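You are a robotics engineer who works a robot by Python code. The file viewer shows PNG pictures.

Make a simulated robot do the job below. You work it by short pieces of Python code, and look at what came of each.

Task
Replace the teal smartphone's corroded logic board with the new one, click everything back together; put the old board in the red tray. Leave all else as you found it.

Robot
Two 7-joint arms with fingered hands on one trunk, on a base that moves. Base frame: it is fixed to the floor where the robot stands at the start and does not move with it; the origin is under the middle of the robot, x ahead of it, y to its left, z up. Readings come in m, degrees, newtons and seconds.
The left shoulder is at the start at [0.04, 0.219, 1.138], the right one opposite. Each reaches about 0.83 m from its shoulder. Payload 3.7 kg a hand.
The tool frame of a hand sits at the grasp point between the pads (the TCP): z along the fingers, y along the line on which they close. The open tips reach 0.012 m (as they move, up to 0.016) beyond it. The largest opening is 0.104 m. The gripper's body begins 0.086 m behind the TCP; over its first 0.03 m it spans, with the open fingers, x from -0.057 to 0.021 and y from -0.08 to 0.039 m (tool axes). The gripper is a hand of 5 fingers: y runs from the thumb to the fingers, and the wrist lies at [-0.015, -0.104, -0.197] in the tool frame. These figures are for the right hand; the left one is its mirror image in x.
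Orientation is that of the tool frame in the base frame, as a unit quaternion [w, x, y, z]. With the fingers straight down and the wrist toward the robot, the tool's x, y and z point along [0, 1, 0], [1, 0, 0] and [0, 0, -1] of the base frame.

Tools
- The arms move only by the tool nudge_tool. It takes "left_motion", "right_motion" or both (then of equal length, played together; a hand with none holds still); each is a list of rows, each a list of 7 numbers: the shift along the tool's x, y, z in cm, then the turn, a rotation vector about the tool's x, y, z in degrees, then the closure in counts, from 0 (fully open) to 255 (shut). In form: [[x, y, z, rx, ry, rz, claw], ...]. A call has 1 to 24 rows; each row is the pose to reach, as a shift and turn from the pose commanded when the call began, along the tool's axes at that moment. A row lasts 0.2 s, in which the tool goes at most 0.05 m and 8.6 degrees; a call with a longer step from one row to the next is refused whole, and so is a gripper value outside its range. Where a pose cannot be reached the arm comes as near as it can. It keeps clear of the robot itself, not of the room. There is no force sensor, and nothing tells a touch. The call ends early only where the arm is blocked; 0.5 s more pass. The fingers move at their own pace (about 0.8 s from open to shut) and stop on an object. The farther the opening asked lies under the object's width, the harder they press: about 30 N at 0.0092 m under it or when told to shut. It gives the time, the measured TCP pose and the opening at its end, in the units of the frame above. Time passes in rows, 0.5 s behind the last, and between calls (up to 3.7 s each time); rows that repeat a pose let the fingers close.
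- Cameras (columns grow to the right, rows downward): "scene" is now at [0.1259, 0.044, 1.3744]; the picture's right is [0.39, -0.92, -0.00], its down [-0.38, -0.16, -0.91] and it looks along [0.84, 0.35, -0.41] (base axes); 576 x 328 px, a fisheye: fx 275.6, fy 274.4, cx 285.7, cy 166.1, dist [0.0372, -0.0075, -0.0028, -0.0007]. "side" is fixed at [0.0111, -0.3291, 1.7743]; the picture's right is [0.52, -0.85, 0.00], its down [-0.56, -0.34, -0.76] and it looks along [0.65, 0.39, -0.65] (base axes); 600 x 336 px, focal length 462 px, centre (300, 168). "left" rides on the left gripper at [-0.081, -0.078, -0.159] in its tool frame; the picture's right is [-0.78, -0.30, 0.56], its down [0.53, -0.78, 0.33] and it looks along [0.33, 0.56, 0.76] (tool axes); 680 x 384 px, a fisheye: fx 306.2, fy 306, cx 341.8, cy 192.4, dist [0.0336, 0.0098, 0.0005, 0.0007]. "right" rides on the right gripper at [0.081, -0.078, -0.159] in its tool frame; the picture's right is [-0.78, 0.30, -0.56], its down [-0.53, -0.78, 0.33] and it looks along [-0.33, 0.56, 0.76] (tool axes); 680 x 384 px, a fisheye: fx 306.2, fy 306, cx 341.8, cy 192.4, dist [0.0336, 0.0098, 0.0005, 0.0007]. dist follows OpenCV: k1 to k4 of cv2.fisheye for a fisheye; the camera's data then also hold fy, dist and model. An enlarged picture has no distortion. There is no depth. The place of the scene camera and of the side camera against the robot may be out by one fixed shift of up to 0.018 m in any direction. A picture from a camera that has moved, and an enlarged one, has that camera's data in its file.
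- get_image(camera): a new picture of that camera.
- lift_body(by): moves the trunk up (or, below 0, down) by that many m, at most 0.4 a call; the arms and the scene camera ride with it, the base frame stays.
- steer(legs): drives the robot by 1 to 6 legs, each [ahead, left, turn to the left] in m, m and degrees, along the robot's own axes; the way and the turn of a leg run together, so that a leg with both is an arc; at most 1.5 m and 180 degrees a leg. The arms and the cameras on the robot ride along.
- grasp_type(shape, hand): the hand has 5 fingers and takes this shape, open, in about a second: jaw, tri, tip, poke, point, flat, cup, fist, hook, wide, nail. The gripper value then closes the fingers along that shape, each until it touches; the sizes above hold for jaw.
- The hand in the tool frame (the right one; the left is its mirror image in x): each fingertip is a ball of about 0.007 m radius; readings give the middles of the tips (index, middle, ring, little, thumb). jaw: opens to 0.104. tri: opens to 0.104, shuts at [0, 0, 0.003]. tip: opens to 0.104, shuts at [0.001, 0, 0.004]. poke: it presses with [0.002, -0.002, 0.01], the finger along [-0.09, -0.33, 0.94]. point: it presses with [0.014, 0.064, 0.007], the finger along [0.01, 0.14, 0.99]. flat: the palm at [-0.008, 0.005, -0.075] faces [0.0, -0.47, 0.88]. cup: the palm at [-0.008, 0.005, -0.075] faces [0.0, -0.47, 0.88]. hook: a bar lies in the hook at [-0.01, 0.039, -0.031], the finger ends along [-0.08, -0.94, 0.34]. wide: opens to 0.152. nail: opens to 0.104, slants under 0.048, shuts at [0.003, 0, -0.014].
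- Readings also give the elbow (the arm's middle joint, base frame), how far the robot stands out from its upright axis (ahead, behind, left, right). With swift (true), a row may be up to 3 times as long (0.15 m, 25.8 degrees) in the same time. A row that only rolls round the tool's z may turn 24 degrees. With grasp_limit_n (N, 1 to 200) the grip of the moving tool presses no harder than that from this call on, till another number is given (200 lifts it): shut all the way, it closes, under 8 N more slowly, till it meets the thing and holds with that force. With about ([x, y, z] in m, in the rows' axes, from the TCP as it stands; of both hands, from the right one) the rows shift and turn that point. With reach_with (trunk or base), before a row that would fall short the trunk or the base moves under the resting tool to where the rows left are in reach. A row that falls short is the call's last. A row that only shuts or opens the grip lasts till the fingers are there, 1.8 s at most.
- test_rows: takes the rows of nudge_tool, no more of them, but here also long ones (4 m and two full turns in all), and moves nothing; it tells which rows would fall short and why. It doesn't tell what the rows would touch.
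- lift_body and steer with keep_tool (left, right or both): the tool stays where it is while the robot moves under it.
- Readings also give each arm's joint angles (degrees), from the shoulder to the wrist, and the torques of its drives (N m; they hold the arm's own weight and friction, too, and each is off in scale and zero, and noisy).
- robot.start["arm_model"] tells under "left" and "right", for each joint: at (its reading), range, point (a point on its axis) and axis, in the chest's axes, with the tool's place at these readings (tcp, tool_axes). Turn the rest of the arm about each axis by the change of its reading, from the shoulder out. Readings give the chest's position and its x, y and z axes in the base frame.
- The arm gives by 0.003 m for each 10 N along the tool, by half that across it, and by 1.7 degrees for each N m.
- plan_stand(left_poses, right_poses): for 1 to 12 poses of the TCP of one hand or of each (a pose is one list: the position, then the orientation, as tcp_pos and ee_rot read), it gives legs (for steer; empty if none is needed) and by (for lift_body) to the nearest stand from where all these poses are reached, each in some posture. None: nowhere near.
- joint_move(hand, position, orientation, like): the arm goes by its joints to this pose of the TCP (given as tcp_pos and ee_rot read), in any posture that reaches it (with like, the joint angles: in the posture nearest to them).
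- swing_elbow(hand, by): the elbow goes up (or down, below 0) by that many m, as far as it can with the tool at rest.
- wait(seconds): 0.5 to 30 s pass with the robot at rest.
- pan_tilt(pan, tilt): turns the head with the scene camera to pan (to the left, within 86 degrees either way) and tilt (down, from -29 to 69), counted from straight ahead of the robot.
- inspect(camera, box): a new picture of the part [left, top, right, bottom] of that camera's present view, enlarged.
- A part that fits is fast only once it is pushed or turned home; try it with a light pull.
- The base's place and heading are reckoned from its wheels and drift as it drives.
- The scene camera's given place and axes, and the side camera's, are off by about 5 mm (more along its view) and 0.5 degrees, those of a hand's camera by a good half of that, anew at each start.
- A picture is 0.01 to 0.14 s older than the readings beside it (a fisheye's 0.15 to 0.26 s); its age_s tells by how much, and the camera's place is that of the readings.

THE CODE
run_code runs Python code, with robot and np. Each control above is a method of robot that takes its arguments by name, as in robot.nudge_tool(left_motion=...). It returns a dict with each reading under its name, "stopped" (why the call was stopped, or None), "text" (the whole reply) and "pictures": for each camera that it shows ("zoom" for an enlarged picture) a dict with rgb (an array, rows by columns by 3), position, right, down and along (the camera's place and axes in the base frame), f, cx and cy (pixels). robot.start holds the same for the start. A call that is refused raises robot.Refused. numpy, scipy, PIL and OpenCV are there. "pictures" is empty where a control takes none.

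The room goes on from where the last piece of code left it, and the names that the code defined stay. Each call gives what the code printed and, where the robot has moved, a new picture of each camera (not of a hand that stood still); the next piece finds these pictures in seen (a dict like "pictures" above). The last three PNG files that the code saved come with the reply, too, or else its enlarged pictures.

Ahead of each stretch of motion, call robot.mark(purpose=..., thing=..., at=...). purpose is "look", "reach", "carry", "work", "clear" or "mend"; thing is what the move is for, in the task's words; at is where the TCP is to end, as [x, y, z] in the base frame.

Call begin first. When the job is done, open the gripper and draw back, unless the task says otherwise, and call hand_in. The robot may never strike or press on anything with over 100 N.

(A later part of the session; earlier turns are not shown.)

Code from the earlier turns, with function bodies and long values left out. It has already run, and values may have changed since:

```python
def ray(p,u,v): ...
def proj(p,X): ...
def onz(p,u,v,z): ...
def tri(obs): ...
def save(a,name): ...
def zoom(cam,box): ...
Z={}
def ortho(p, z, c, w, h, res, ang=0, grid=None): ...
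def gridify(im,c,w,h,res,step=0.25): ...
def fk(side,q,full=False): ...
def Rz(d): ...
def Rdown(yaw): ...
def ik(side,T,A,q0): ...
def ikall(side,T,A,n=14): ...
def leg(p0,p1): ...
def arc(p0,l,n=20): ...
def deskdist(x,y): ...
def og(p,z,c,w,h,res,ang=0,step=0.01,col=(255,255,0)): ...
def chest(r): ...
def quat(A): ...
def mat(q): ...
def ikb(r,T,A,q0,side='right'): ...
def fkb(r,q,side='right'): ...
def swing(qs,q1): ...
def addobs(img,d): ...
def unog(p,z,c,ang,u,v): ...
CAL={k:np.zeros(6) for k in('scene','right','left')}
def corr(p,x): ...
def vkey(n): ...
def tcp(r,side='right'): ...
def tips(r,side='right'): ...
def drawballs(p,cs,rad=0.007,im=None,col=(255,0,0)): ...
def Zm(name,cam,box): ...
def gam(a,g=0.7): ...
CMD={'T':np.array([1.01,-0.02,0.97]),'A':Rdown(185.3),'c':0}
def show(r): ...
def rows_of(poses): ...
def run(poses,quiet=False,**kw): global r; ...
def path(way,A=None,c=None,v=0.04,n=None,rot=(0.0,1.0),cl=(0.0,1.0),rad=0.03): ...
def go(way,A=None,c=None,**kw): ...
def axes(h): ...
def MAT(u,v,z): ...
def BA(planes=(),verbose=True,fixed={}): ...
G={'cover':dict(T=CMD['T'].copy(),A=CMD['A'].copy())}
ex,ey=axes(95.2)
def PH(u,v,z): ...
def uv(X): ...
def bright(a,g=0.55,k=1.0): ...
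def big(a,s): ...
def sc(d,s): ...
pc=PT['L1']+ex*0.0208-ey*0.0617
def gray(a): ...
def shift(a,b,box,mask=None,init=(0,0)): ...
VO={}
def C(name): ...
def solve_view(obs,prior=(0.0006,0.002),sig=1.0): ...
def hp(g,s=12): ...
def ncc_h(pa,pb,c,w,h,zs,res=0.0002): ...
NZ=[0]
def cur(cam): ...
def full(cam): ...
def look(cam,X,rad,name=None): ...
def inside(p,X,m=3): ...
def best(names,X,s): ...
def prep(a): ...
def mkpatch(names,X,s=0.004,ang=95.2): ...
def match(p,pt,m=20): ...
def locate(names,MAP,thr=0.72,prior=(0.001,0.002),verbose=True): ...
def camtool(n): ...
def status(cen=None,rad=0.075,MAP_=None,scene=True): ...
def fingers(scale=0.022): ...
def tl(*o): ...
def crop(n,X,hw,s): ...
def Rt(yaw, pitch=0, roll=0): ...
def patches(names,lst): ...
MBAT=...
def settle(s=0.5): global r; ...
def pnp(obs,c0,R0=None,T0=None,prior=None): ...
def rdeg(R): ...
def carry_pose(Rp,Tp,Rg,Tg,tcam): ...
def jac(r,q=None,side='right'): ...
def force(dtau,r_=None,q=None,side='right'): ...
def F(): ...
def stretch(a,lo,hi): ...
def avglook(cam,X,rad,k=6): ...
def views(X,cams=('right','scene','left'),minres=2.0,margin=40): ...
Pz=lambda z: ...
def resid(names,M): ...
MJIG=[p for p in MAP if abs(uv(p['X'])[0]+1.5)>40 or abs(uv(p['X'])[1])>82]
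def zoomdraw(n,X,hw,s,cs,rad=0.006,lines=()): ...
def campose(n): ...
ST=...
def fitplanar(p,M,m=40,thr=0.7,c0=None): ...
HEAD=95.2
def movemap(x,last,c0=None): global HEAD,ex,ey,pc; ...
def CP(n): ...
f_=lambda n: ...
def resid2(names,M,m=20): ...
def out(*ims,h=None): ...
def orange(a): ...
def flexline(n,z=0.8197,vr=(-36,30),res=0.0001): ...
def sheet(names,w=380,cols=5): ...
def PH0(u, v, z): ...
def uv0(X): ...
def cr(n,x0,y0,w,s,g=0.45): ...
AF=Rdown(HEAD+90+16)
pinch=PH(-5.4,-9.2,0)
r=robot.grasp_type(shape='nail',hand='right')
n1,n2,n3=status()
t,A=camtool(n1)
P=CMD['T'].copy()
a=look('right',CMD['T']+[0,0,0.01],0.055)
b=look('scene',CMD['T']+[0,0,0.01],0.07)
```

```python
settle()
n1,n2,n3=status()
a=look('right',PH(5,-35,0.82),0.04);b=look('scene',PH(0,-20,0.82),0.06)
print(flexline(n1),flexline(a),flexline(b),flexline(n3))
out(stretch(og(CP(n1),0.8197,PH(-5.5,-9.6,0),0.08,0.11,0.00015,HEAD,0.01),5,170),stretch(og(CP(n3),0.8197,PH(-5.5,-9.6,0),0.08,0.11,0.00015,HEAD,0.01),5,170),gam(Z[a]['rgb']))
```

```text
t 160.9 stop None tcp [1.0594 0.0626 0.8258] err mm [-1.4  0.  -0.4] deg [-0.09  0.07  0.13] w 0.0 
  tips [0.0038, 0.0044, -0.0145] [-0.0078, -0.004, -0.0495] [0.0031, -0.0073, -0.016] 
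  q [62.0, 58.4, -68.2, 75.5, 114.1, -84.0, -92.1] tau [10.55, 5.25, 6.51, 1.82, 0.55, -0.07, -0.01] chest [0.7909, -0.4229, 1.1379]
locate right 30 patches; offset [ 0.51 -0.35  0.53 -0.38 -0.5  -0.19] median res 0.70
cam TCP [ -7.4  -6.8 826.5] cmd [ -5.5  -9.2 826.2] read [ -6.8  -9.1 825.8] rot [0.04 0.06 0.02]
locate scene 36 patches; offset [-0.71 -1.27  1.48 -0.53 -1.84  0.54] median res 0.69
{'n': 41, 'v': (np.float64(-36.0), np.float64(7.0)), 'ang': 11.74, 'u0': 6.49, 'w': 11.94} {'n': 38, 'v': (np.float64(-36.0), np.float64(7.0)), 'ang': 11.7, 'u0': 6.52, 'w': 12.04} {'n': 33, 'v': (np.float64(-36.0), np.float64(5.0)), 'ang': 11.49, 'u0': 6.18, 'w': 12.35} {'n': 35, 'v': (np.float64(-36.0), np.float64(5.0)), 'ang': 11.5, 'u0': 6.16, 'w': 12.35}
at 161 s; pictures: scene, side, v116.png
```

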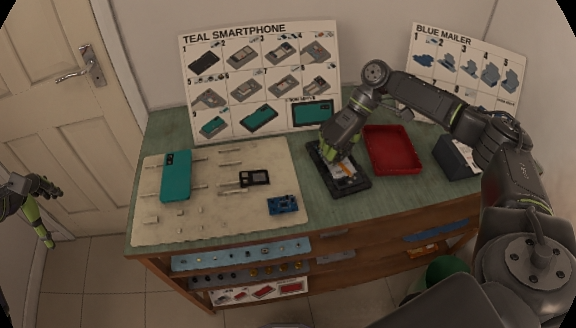

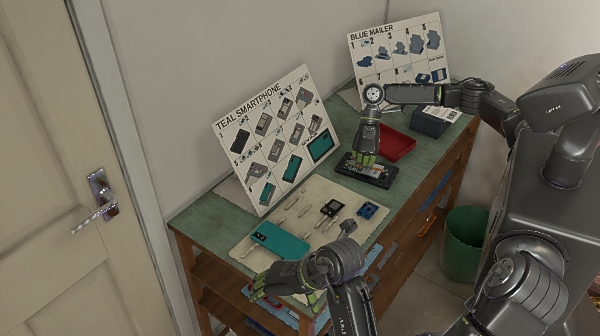

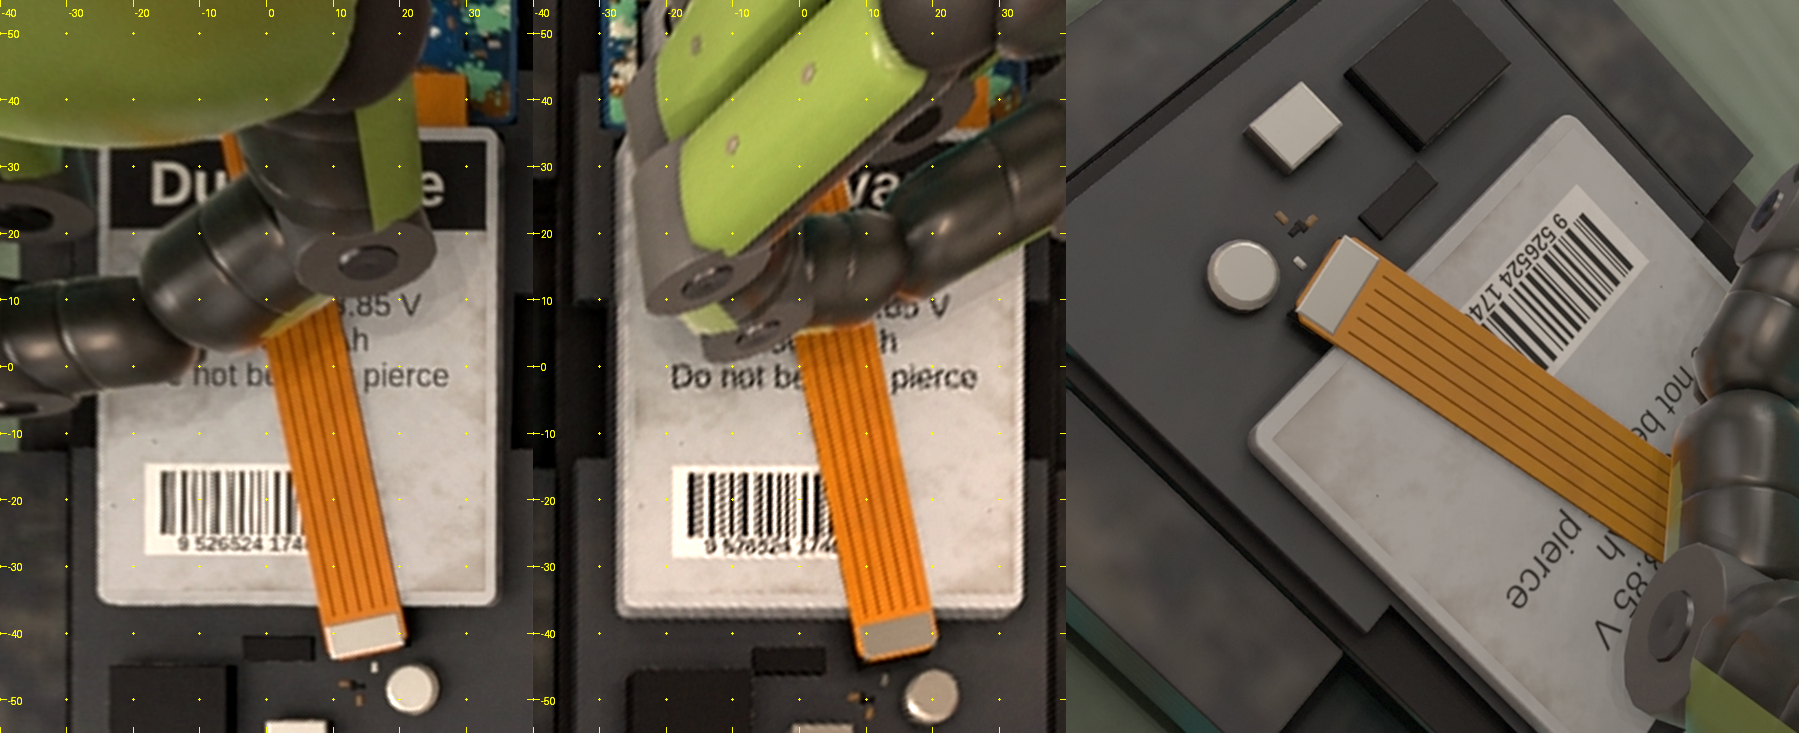

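```python
AB=Rt(HEAD+90,-0.6,0)
P=PH(-0.7,-11.3,0.822)
robot.mark(purpose='reach',thing='battery',at=P.tolist())
go([PH(-0.7,-11.3,0.838)],AB,120,n=4,quiet=True)
r=robot.grasp_type(shape='tip',hand='right');CMD['c']=0
Pz=lambda z:PH(-0.7,-11.3,z)
run([(Pz(0.837),AB,45),(Pz(0.834),AB,92),(Pz(0.829),AB,92),(Pz(0.8245),AB,92),(Pz(0.822),AB,92),(Pz(0.8218),AB,118),(Pz(0.821),AB,142),(Pz(0.8195),AB,142),(Pz(0.8185),AB,142),(Pz(0.8185),AB,142),(Pz(0.8185),AB,142)],grasp_limit_n=20)
F()
n1,n2,n3=status()
t,A=camtool(n1);print([uv(t+A@np.array(r['right_fingertips'][i])) for i in(0,4)])
LAB=[p for p in MBAT if -41<uv(p['X'])[1]<22]
def bath(nr,ns):
    a=resid(nr,LAB);b=resid(ns,LAB);a=np.median(a[:,2:4],0);b=np.median(b[:,2:4],0)
    X=PH(-2,-10,0.8189);g=[]
    for n in(nr[0],ns[0]): d=C(n)['position']-X;g.append(-np.array([d@ex,d@ey])/d[2])
    h=(a-b)@(g[0]-g[1])/((g[0]-g[1])@(g[0]-g[1]));print('battery shift',np.round(a-g[0]*h,2),'raised %.2f'%h)
bath([n1,n2],[n3])
out(gam(Z[n2]['rgb']),gam(Z[n3]['rgb']))
```

```text
t 166.3 stop None tcp [1.0636 0.0612 0.8229] err mm [-2.1  0.4  4.4] deg [ 0.02  0.05 -0.02] w 0.054 
  tips [-0.0001, 0.0343, 0.0047] [-0.0086, -0.0031, -0.0564] [0.0002, -0.0366, 0.0034] 
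  q [57.7, 64.1, -66.2, 82.1, 114.5, -72.4, -79.4] tau [6.52, 6.26, 4.37, 0.58, -0.35, 0.13, -0.11] chest [0.79, -0.4247, 1.1368]
  F [ 0.4  0.5 -7.5]
locate right 29 patches; offset [ 1.65 -0.25  0.81  0.31  1.14  0.37] median res 0.49
cam TCP [ -3.6  -8.6 822.9] cmd [ -0.7 -11.3 818.5] read [ -2.7 -10.8 822.9] rot [ 0.12 -0.12 -0.1 ]
locate scene 39 patches; offset [-0.42 -1.61  1.21 -1.   -2.4   0.57] median res 0.72
[array([-38. ,  -8.4, 818.5]), array([ 32.9,  -8.9, 819.2])]
battery shift [-0.29  0.05] raised -0.01
at 166 s; pictures: scene, right, side, v117.png
```

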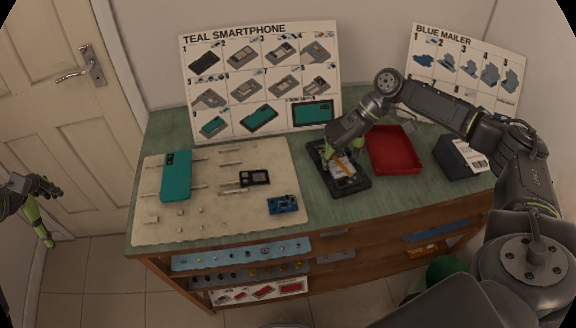

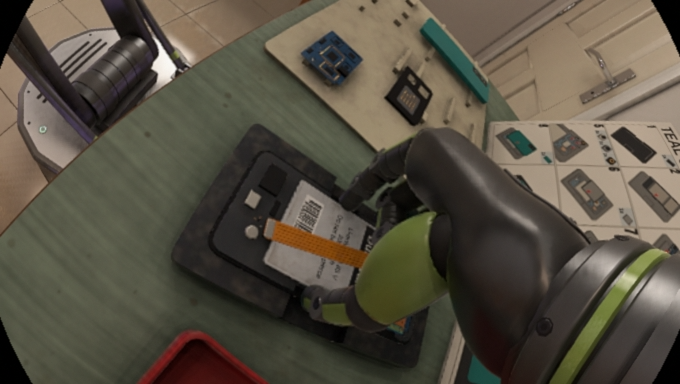

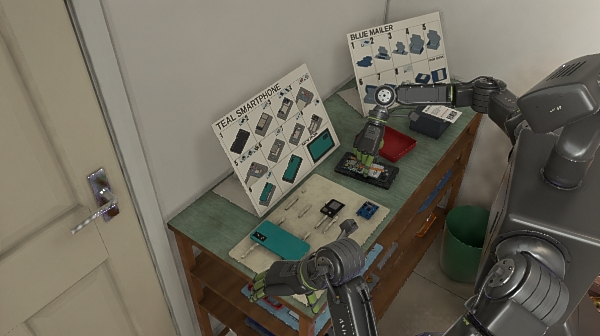

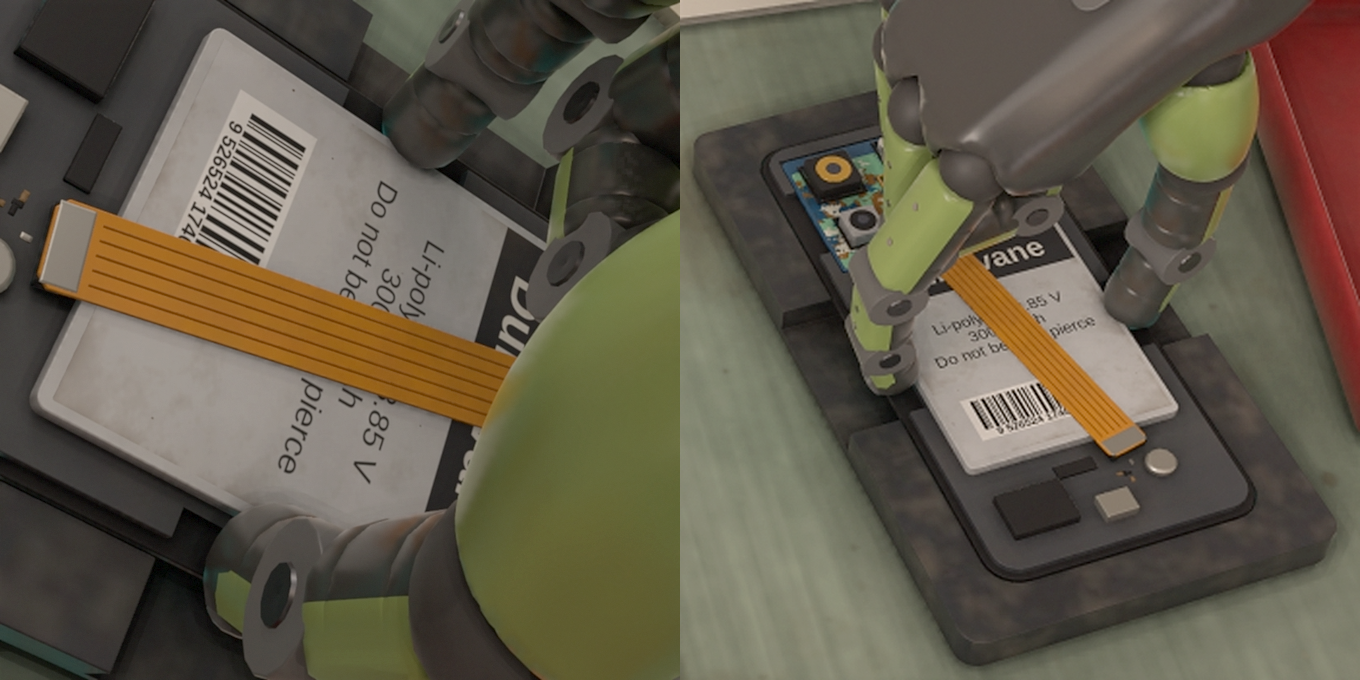

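```python
G['bat4']=dict(T=CMD['T'].copy(),A=AB,cam=camtool(n1),img=(n1,n2))
robot.mark(purpose='work',thing='battery',at=Pz(0.8265).tolist())
run([(Pz(0.823),AB,142),(Pz(0.8265),AB,142),(Pz(0.8265),AB,142)])
F()
n1,n2,n3=status()
t,A=camtool(n1);print([uv(t+A@np.array(r['right_fingertips'][i])) for i in(0,4)])
bath([n1,n2],[n3])
out(gam(Z[n2]['rgb']),gam(Z[n3]['rgb']))
```

```text
t 167.4 stop None tcp [1.0652 0.0594 0.8228] err mm [-0.5 -1.4 -3.7] deg [-0.14 -0.12 -0.02] w 0.0512 
  tips [-0.0016, 0.0348, 0.0038] [-0.0075, -0.0024, -0.058] [-0.0003, -0.0352, 0.004] 
  q [57.5, 64.5, -66.1, 82.7, 114.6, -72.5, -79.1] tau [10.5, 9.13, 7.96, 2.49, 0.81, -0.8, 0.19] chest [0.791, -0.421, 1.1387]
  F [ 3.  -3.9  6.5]
locate right 29 patches; offset [ 1.38 -1.08  1.33  0.57  0.27 -1.28] median res 0.62
cam TCP [ -3.2  -9.5 823. ] cmd [ -0.7 -11.3 826.5] read [ -1.3 -12.7 822.8] rot [-0.15  0.03  0.02]
locate scene 38 patches; offset [-0.23 -1.23  1.36 -0.49 -2.65  0.71] median res 0.76
[array([-38. ,  -7.9, 819.6]), array([ 32. ,  -9.2, 818.6])]
battery shift [-0.35  0.15] raised -0.00
at 167 s; pictures: scene, side, v118.png
```

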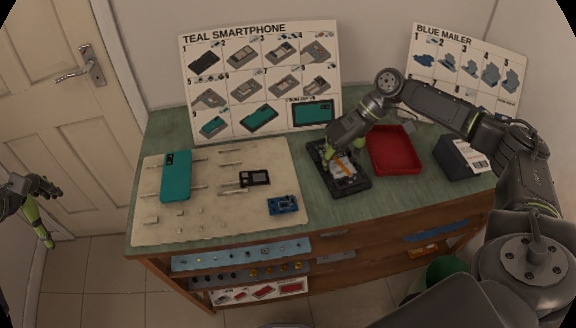

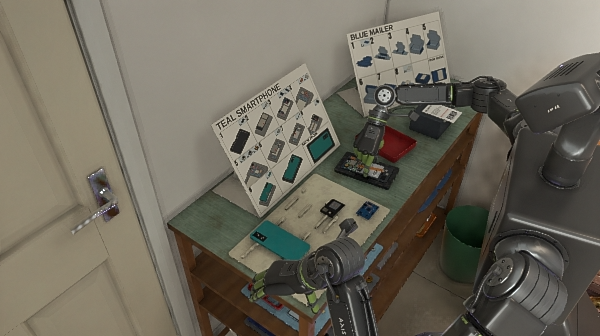

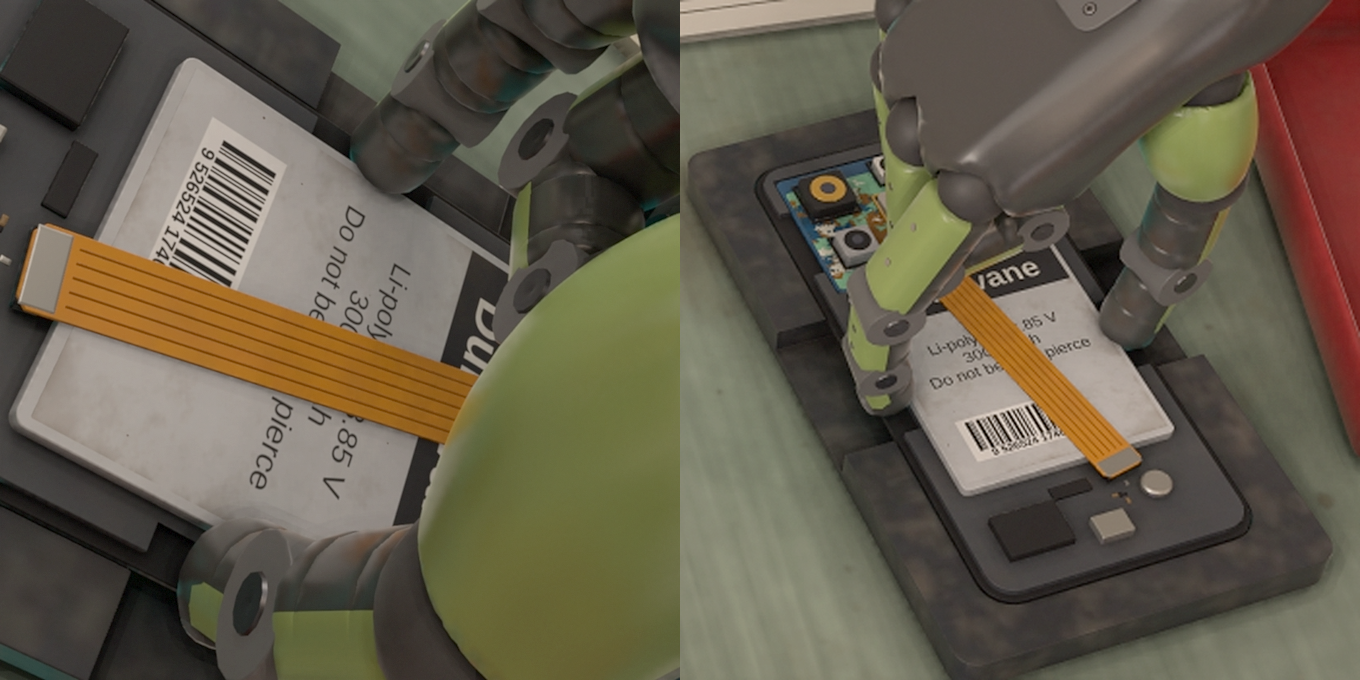

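```python
P=PH(-1.1,-10.6,0.8255)
run([(P,AB,142)]*4,grasp_limit_n=9)
F()
n1,n2,n3=status()
t,A=camtool(n1);print([uv(t+A@np.array(r['right_fingertips'][i])) for i in(0,4)])
bath([n1,n2],[n3])
out(gam(Z[n2]['rgb']),gam(Z[n3]['rgb']))
```

```text
t 168.5 stop None tcp [1.0652 0.0598 0.8231] err mm [-0.  -1.7 -2.4] deg [-0.22 -0.2  -0.18] w 0.0543 
  tips [0.0003, 0.0343, 0.0042] [-0.0075, -0.0024, -0.058] [-0.0003, -0.0352, 0.004] 
  q [57.6, 64.3, -66.1, 82.6, 114.4, -72.6, -78.9] tau [10.64, 8.1, 7.43, 2.31, 0.68, -0.55, 0.11] chest [0.7906, -0.4208, 1.1374]
  F [ 2.2 -2.7  4.4]
locate right 29 patches; offset [ 2.34 -0.16  2.2   1.48  0.18 -1.3 ] median res 0.61
cam TCP [ -2.9  -9.2 823.2] cmd [ -1.1 -10.6 825.5] read [ -1.2 -12.3 823.1] rot [-0.15 -0.15 -0.18]
locate scene 38 patches; offset [-0.4  -1.62  1.54 -0.99 -2.26  0.88] median res 0.69
[array([-37.3,  -9.4, 819.3]), array([ 32.2,  -9. , 818.9])]
battery shift [-0.33  0.08] raised 0.02
at 169 s; pictures: scene, right, side, v119.png
```

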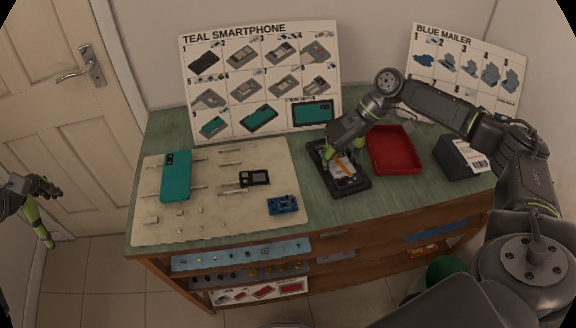

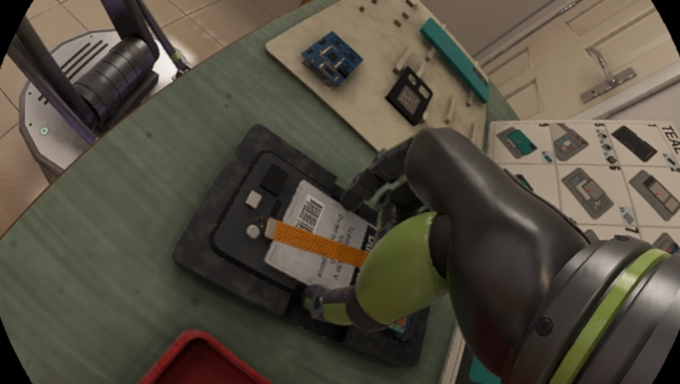

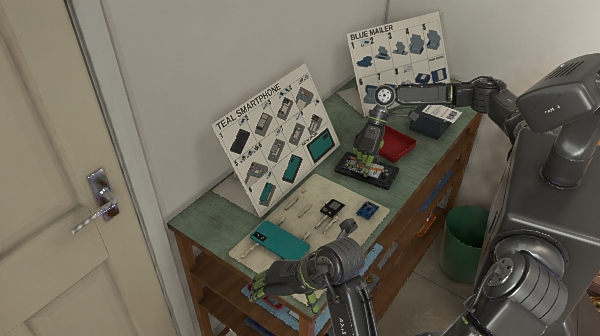

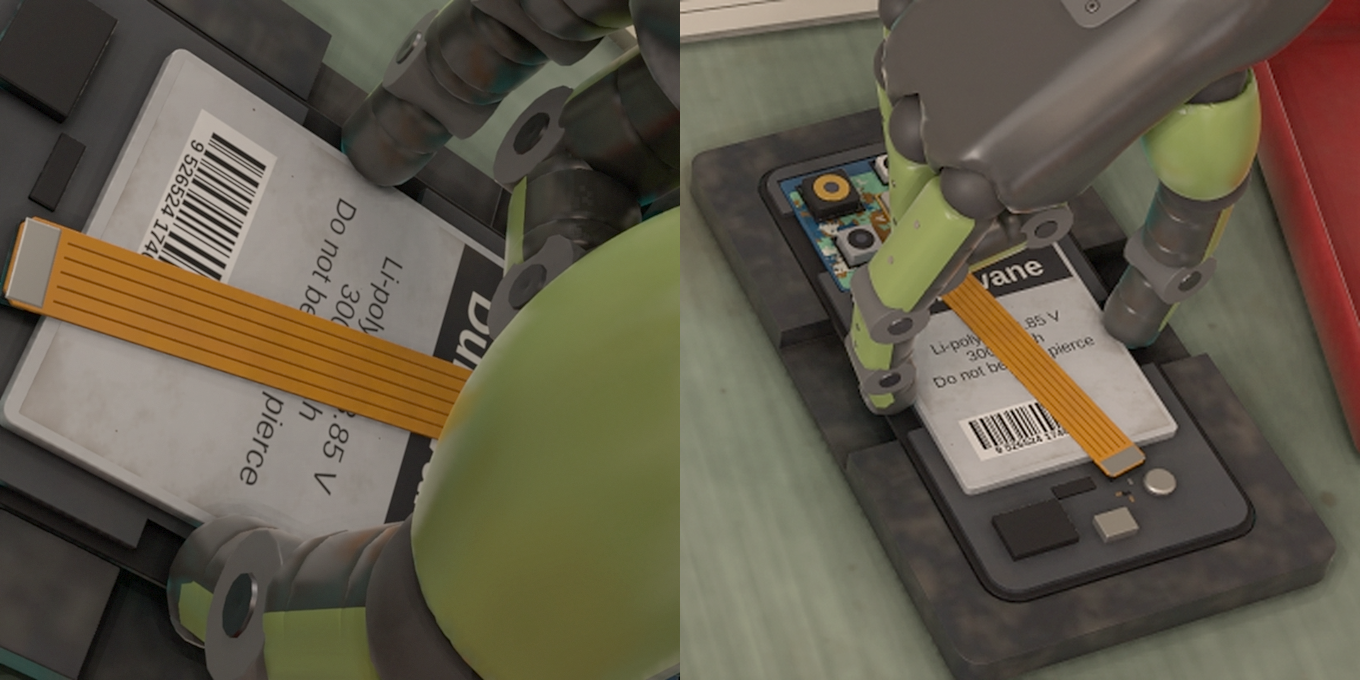

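```python
P=PH(-3.4,-10.4,0.829)
T0=CMD['T'].copy()
run([(T0+(P-T0)*s,AB,142) for s in(0.25,0.5,0.75,1,1)],grasp_limit_n=22)
F()
n1,n2,n3=status()
t,A=camtool(n1);print([uv(t+A@np.array(r['right_fingertips'][i])) for i in(0,4)])
try: bath([n1,n2],[n3])
except Exception as e: print('no match')
out(gam(Z[n2]['rgb']),gam(Z[n3]['rgb']))
```

```text
t 170.7 stop None tcp [1.0632 0.0618 0.8282] err mm [ 0.3  0.3 -0.8] deg [-0.06 -0.2  -0.02] w 0.0464 
  tips [0.0001, 0.0299, 0.0035] [-0.008, -0.0042, -0.0482] [0.0007, -0.0307, 0.0035] 
  q [58.1, 64.1, -65.8, 82.7, 114.2, -73.0, -78.3] tau [9.64, 7.12, 6.96, 1.77, 0.53, -0.05, -0.07] chest [0.7899, -0.4227, 1.1373]
  F [ 0.7 -0.5  0.9]
locate right 30 patches; offset [ 2.68  1.25  0.86  3.11 -0.23 -7.6 ] median res 0.63
cam TCP [ -3.8  -7.3 828.2] cmd [ -3.4 -10.4 829. ] read [ -3.1 -10.2 828.2] rot [ 0.01 -0.31  0.26]
locate scene 38 patches; offset [ 1.79 -1.86  1.37 -1.11 -5.25 -4.59] median res 0.65
[array([-33.8,  -7.6, 824.9]), array([ 26.8,  -7.9, 824.5])]
battery shift [-0.3   0.41] raised 0.05
at 175 s; pictures: scene, right, side, v120.png
```

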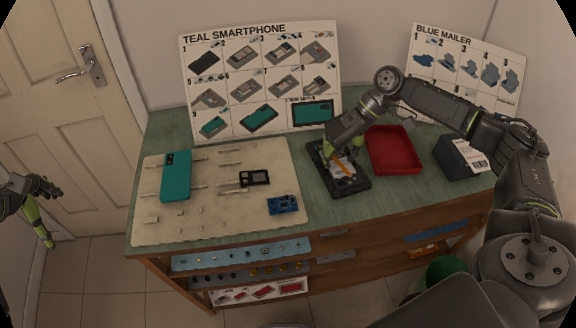

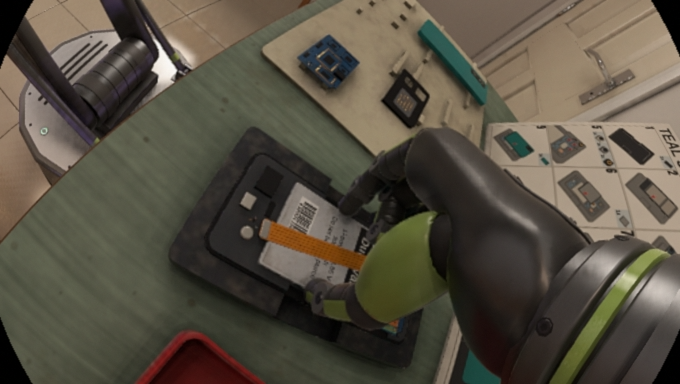

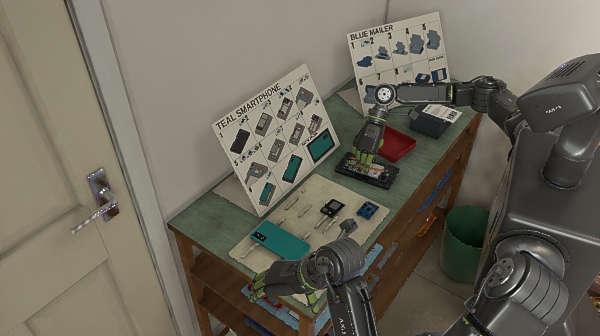

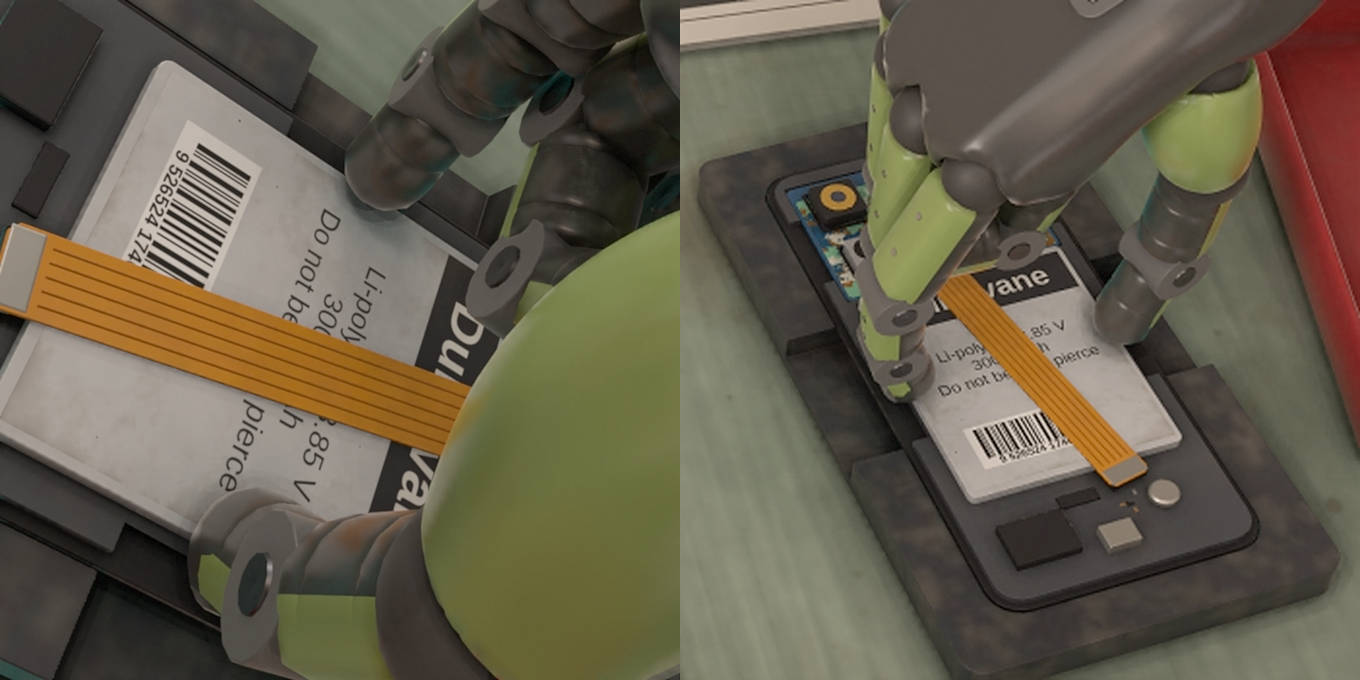

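```python
REF=dict(C('z284'))   # head camera pose that fitted before the jig moved
VOREF=np.array([-0.21,-1.03,1.31,-0.27,-2.35,0.79])/1000
REF=corr(Z['z284'],CAL['scene']+VOREF)
def remap(apply=True):
    n=look('scene',PH(0,0,0.815),0.11);p=dict(Z[n])
    for k in('position','right','down','along'):p[k]=REF[k]
    d=[]
    for pt in ST:
        mm=match(p,pt,24)
        if mm and mm[1]>0.85: d.append(mm[0]-pt['X'])
    d=np.median(d,0) if d else np.zeros(3);p['position']=p['position']-d
    x,n_,e=fitplanar(p,MJIG);print('static',np.round(d*1000,2),'jig moved',np.round(x,2),n_,round(e,2))
    if apply and (np.abs(x[:2]).max()>0.15 or abs(x[2])>0.06): movemap(x,NZ[0]-1 if False else LASTSTILL[0])
    return x
LASTSTILL=[int(n1[1:])-1]
remap()
VO.pop(vkey(n1),None)
n1,n2,n3=status();print(HEAD,pc)
tabn=look('right',PH(22,34,0.817),0.02)
out(stretch(og(CP('z273'),0.818,PH(20,35,0),0.03,0.03,0.00004,HEAD,0.002),0,200),stretch(og(CP('z140'),0.818,PH(20,35,0),0.03,0.03,0.00004,HEAD,0.002),0,200))
AT=Rt(HEAD+140,-4.5,0);dirT=np.r_[AT[:2,1]/np.linalg.norm(AT[:2,1]),0]
nailT=np.array([0.0025,-0.0302+0.0055,-0.0145+0.0068])
edge0=PH(23.0,35.6,0.8159)-dirT*0.0035
PT0=edge0-AT@nailT;print(uv(PT0))
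print(robot.test_rows(right_motion=rows_of([(PT0+[0,0,0.015],AT,150),(PT0,AT,150)]))['text'])
```

```text
static [-0.13 -0.28  0.  ] jig moved [-0.44 -0.91 -0.38] 30 0.57
locate right 31 patches; offset [ 2.1   0.04  0.88  0.66  1.13 -2.11] median res 0.74
cam TCP [ -3.8  -7.3 828.2] cmd [ -2.8  -9.5 829. ] read [ -2.5  -9.3 828.2] rot [-0.06 -0.27 -0.08]
locate scene 37 patches; offset [-0.7  -1.3   1.49 -0.42 -1.8   0.5 ] median res 0.71
93.28211710045136 [1.0652 0.0712 0.8223]
[  7.1  20.6 810.2]
every row is in reach
right fingertips at the last pose, as now bent (base frame): [[1.053, 0.068, 0.808], [1.069, 0.103, 0.857], [1.058, 0.116, 0.865], [1.05, 0.124, 0.871], [1.09, 0.117, 0.805]]
at 178 s; pictures: scene, side, v121.png
```

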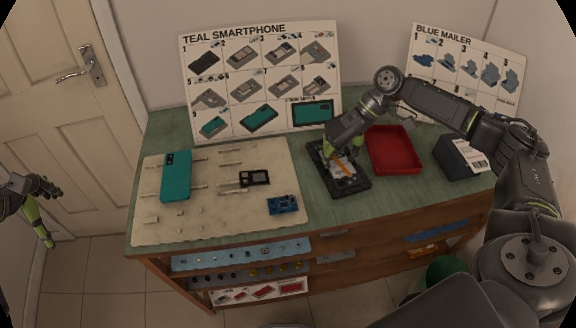

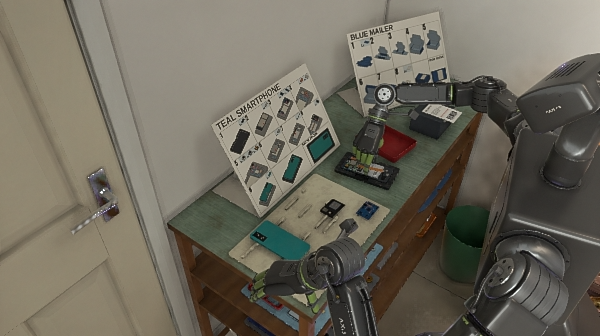

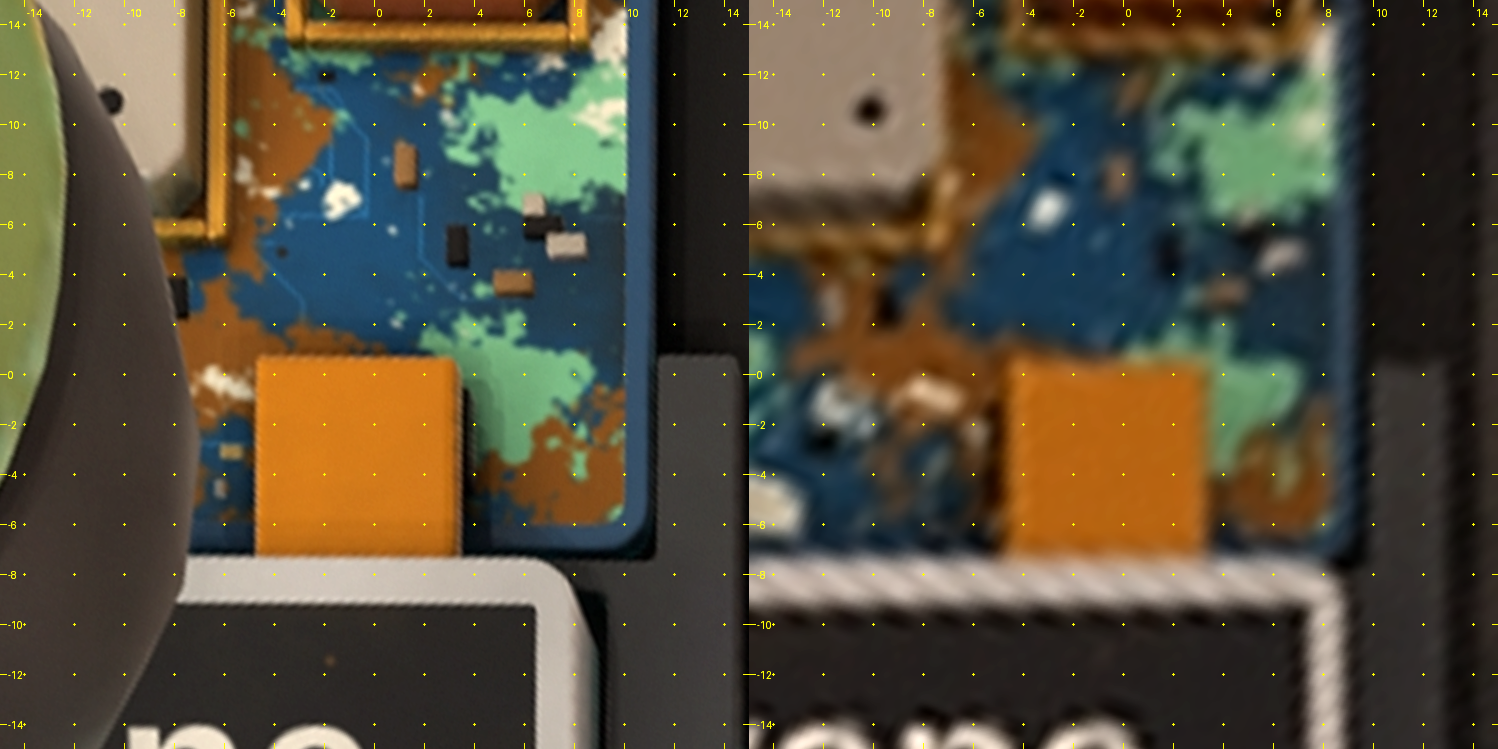

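```python
off=ex*0.0014-ey*0.0022
P=PT0+off+[0,0,0.006]
robot.mark(purpose='reach',thing='battery tab',at=P.tolist())
go([CMD['T']+[0,0.004,0.008]],Rt(HEAD+98,-1,0),130,n=3,quiet=True)
r=robot.grasp_type(shape='nail',hand='right');CMD['c']=0
go([P+[0,0,0.02],P],AT,150,n=13,cl=(0,0.4),rot=(0,0.8),rad=0.008,grasp_limit_n=6)
settle()
n1,n2,n3=status(PH(20,35,0.817))
t,A=camtool(n1);tp=np.array(r['right_fingertips']);print([uv(t+A@tp[i]) for i in(0,4)],'nail',uv(t+A@(tp[4]+[0,0.0055,0.0068])),'want',uv(edge0))
free=np.array(r['right_joint torques'])
out(gam(Z[n2]['rgb']),gam(Z[n3]['rgb']))
```

```text
t 183.3 stop None tcp [1.0719 0.0884 0.8154] err mm [-0.8 -1.6 -0.8] deg [-0.09 -0.01  0.1 ] w 0.0431 
  tips [0.0016, 0.0295, -0.014] [-0.0088, -0.0043, -0.0465] [0.0005, -0.0299, -0.0148] 
  q [69.8, 39.1, -72.7, 43.1, 106.7, -110.2, -130.7] tau [13.27, 3.05, 4.18, 1.78, 0.33, -0.57, -0.01] chest [0.7904, -0.4216, 1.1369]
t 183.8 stop None tcp [1.072  0.0885 0.8155] err mm [-0.7 -1.5 -0.7] deg [-0.09 -0.01  0.1 ] w 0.0431 
  tips [0.0016, 0.0295, -0.014] [-0.0088, -0.0043, -0.0465] [0.0005, -0.0299, -0.0148] 
  q [69.8, 39.1, -72.7, 43.2, 106.7, -110.1, -130.7] tau [13.6, 3.81, 4.51, 1.67, 0.38, -0.62, -0.03] chest [0.7903, -0.4216, 1.1369]
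locate right 23 patches; offset [ 1.2  -0.12  0.99  1.07 -0.64  0.7 ] median res 0.60
cam TCP [  6.7  19.5 815.1] cmd [  8.5  18.4 816.2] read [  7.8  16.9 815.5] rot [ 0.1  -0.05 -0.  ]
locate scene 35 patches; offset [ 0.01 -1.07  1.6  -0.19 -2.84  0.22] median res 0.77
[array([-10.3,  -3.2, 831.3]), array([ 27. ,  42.9, 827.6])] nail [ 23.1  38.3 821.2] want [ 25.2  38.3 815.9]
at 184 s; pictures: scene, right, side, v122.png
```

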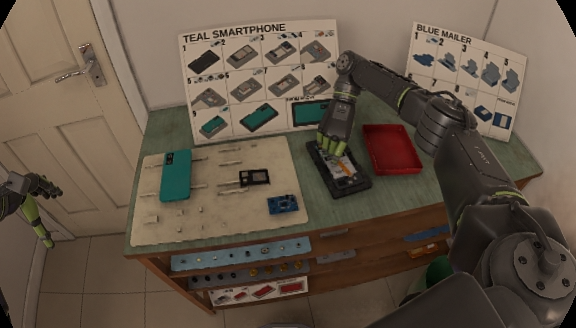

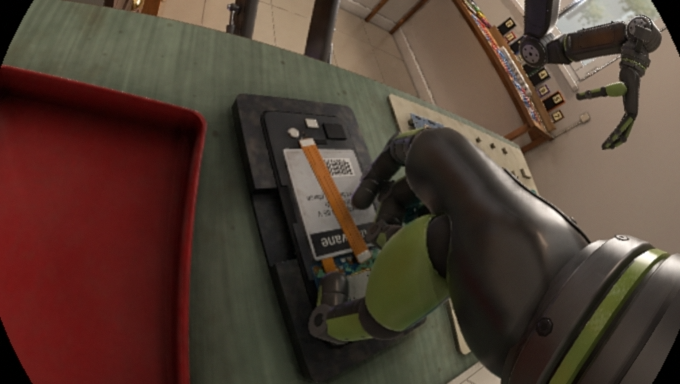

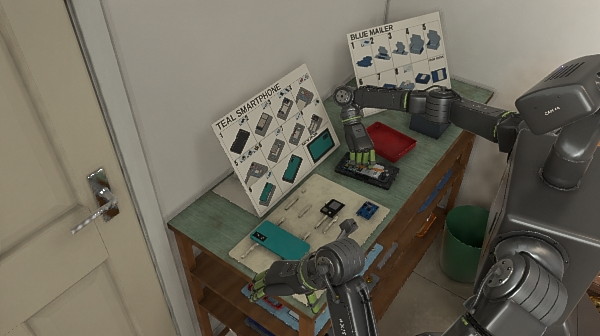

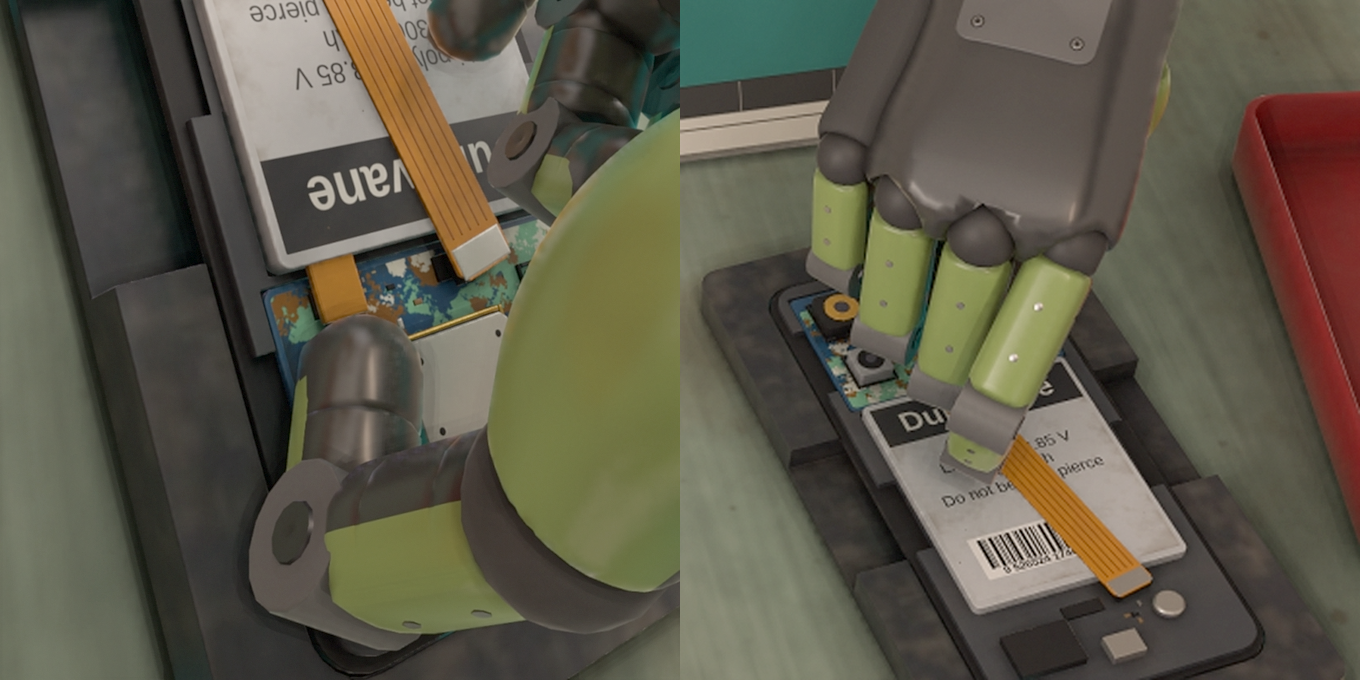

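```python
a=avglook('right',PH(30,-9,0.815),0.02,4);b=avglook('right',PH(12,32,0.817),0.022,4)
print(uv(C(a)['position']))
out(big(stretch(Z[a]['rgb'],3,110),1.35),big(bright(Z[b]['rgb'],0.6),1.35))
NOTCH=a;TABV=b
```

```text
[124.1  38.3 964.7]
at 184 s; pictures: v123.png
```

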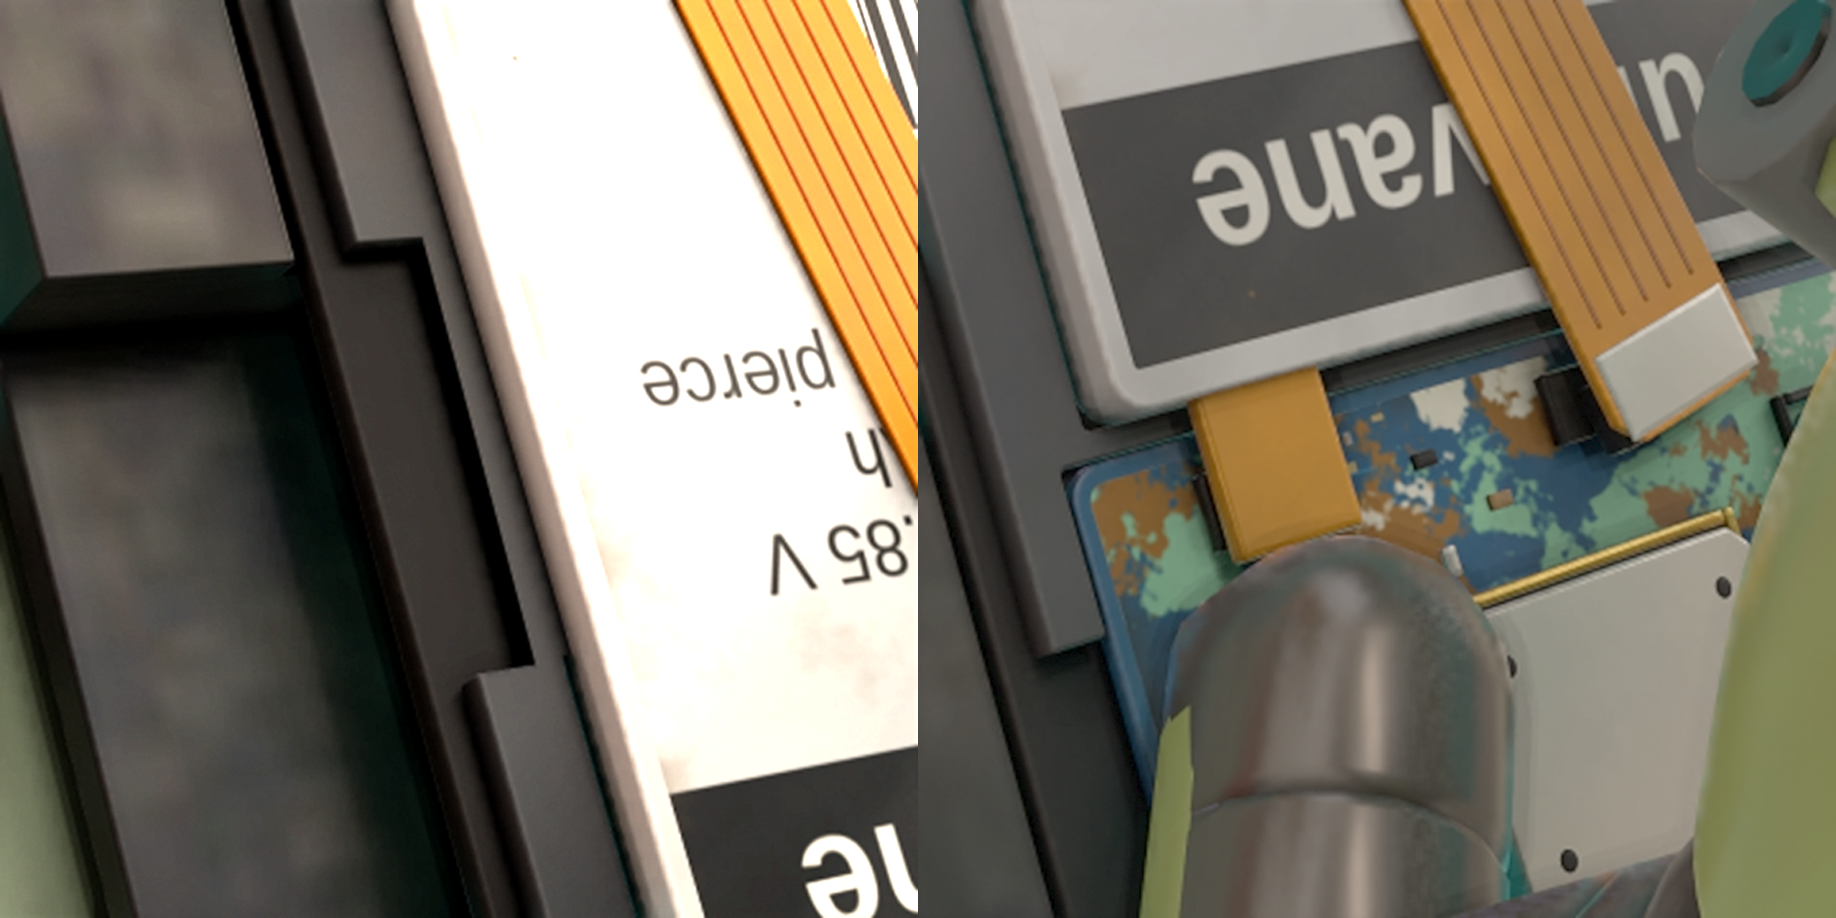

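```python
nl=np.array([0.001,-0.0302+0.0055,-0.0146+0.0068])
E0=CMD['T']+CMD['A']@nl      # commanded place of the nail edge now
AT=Rt(HEAD+140,-5.5,0)
E1=E0+ex*0.0014+ey*0.0002-[0,0,0.0064];E2=E1+dirT*0.007
pose=lambda E,A=None,c=150:(E-(AT if A is None else A)@nl,AT if A is None else A,c)
robot.mark(purpose='work',thing='battery tab',at=pose(E2)[0].tolist())
run([pose(E0+(E1-E0)*[1,1,0.5]),pose(E1),pose(E1),pose(E1+(E2-E1)*0.33),pose(E1+(E2-E1)*0.67),pose(E2),pose(E2)])
F()
n1,n2,n3=status(PH(20,35,0.817))
def nailpos(n,i=4):
    t,A=camtool(n);tp=np.array(r['right_fingertips']);return uv(t+A@(tp[i]+[0,0.0055*(1 if i==4 else -1),0.0068]))
print('thumb nail',nailpos(n1),'index nail',nailpos(n1,0));bath([n1,n2],[n3])
b=look('right',PH(20,32,0.817),0.022);out(gam(Z[b]['rgb']),gam(Z[n3]['rgb']))
```

```text
t 185.4 stop None tcp [1.0709 0.0856 0.8109] err mm [1.1 1.  0.7] deg [0.09 0.08 0.06] w 0.043 
  tips [0.0016, 0.0295, -0.014] [-0.0088, -0.0043, -0.0465] [0.0005, -0.0299, -0.0148] 
  q [68.9, 39.3, -72.2, 43.5, 107.2, -110.2, -130.6] tau [11.1, 3.2, 3.66, 2.38, 0.69, -1.04, 0.03] chest [0.7905, -0.4211, 1.1369]
  F [-2.4 -4.1 -2.6]
locate right 20 patches; offset [ 2.06  0.66 -0.28  0.34 -0.62 -1.49] median res 0.82
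cam TCP [  4.8  15.6 810.5] cmd [  5.4  13.1 810.2] read [  6.5  14.  810.9] rot [ 0.17 -0.    0.01]
locate scene 25 patches; offset [-1.75 -1.91  2.56 -1.23  0.09  0.38] median res 0.78
thumb nail [ 21.2  34.4 816.2] index nail [ -8.9  -3.3 819.9]
battery shift [ 1.33 -1.24] raised -0.73
at 190 s; pictures: scene, right, side, v124.png
```

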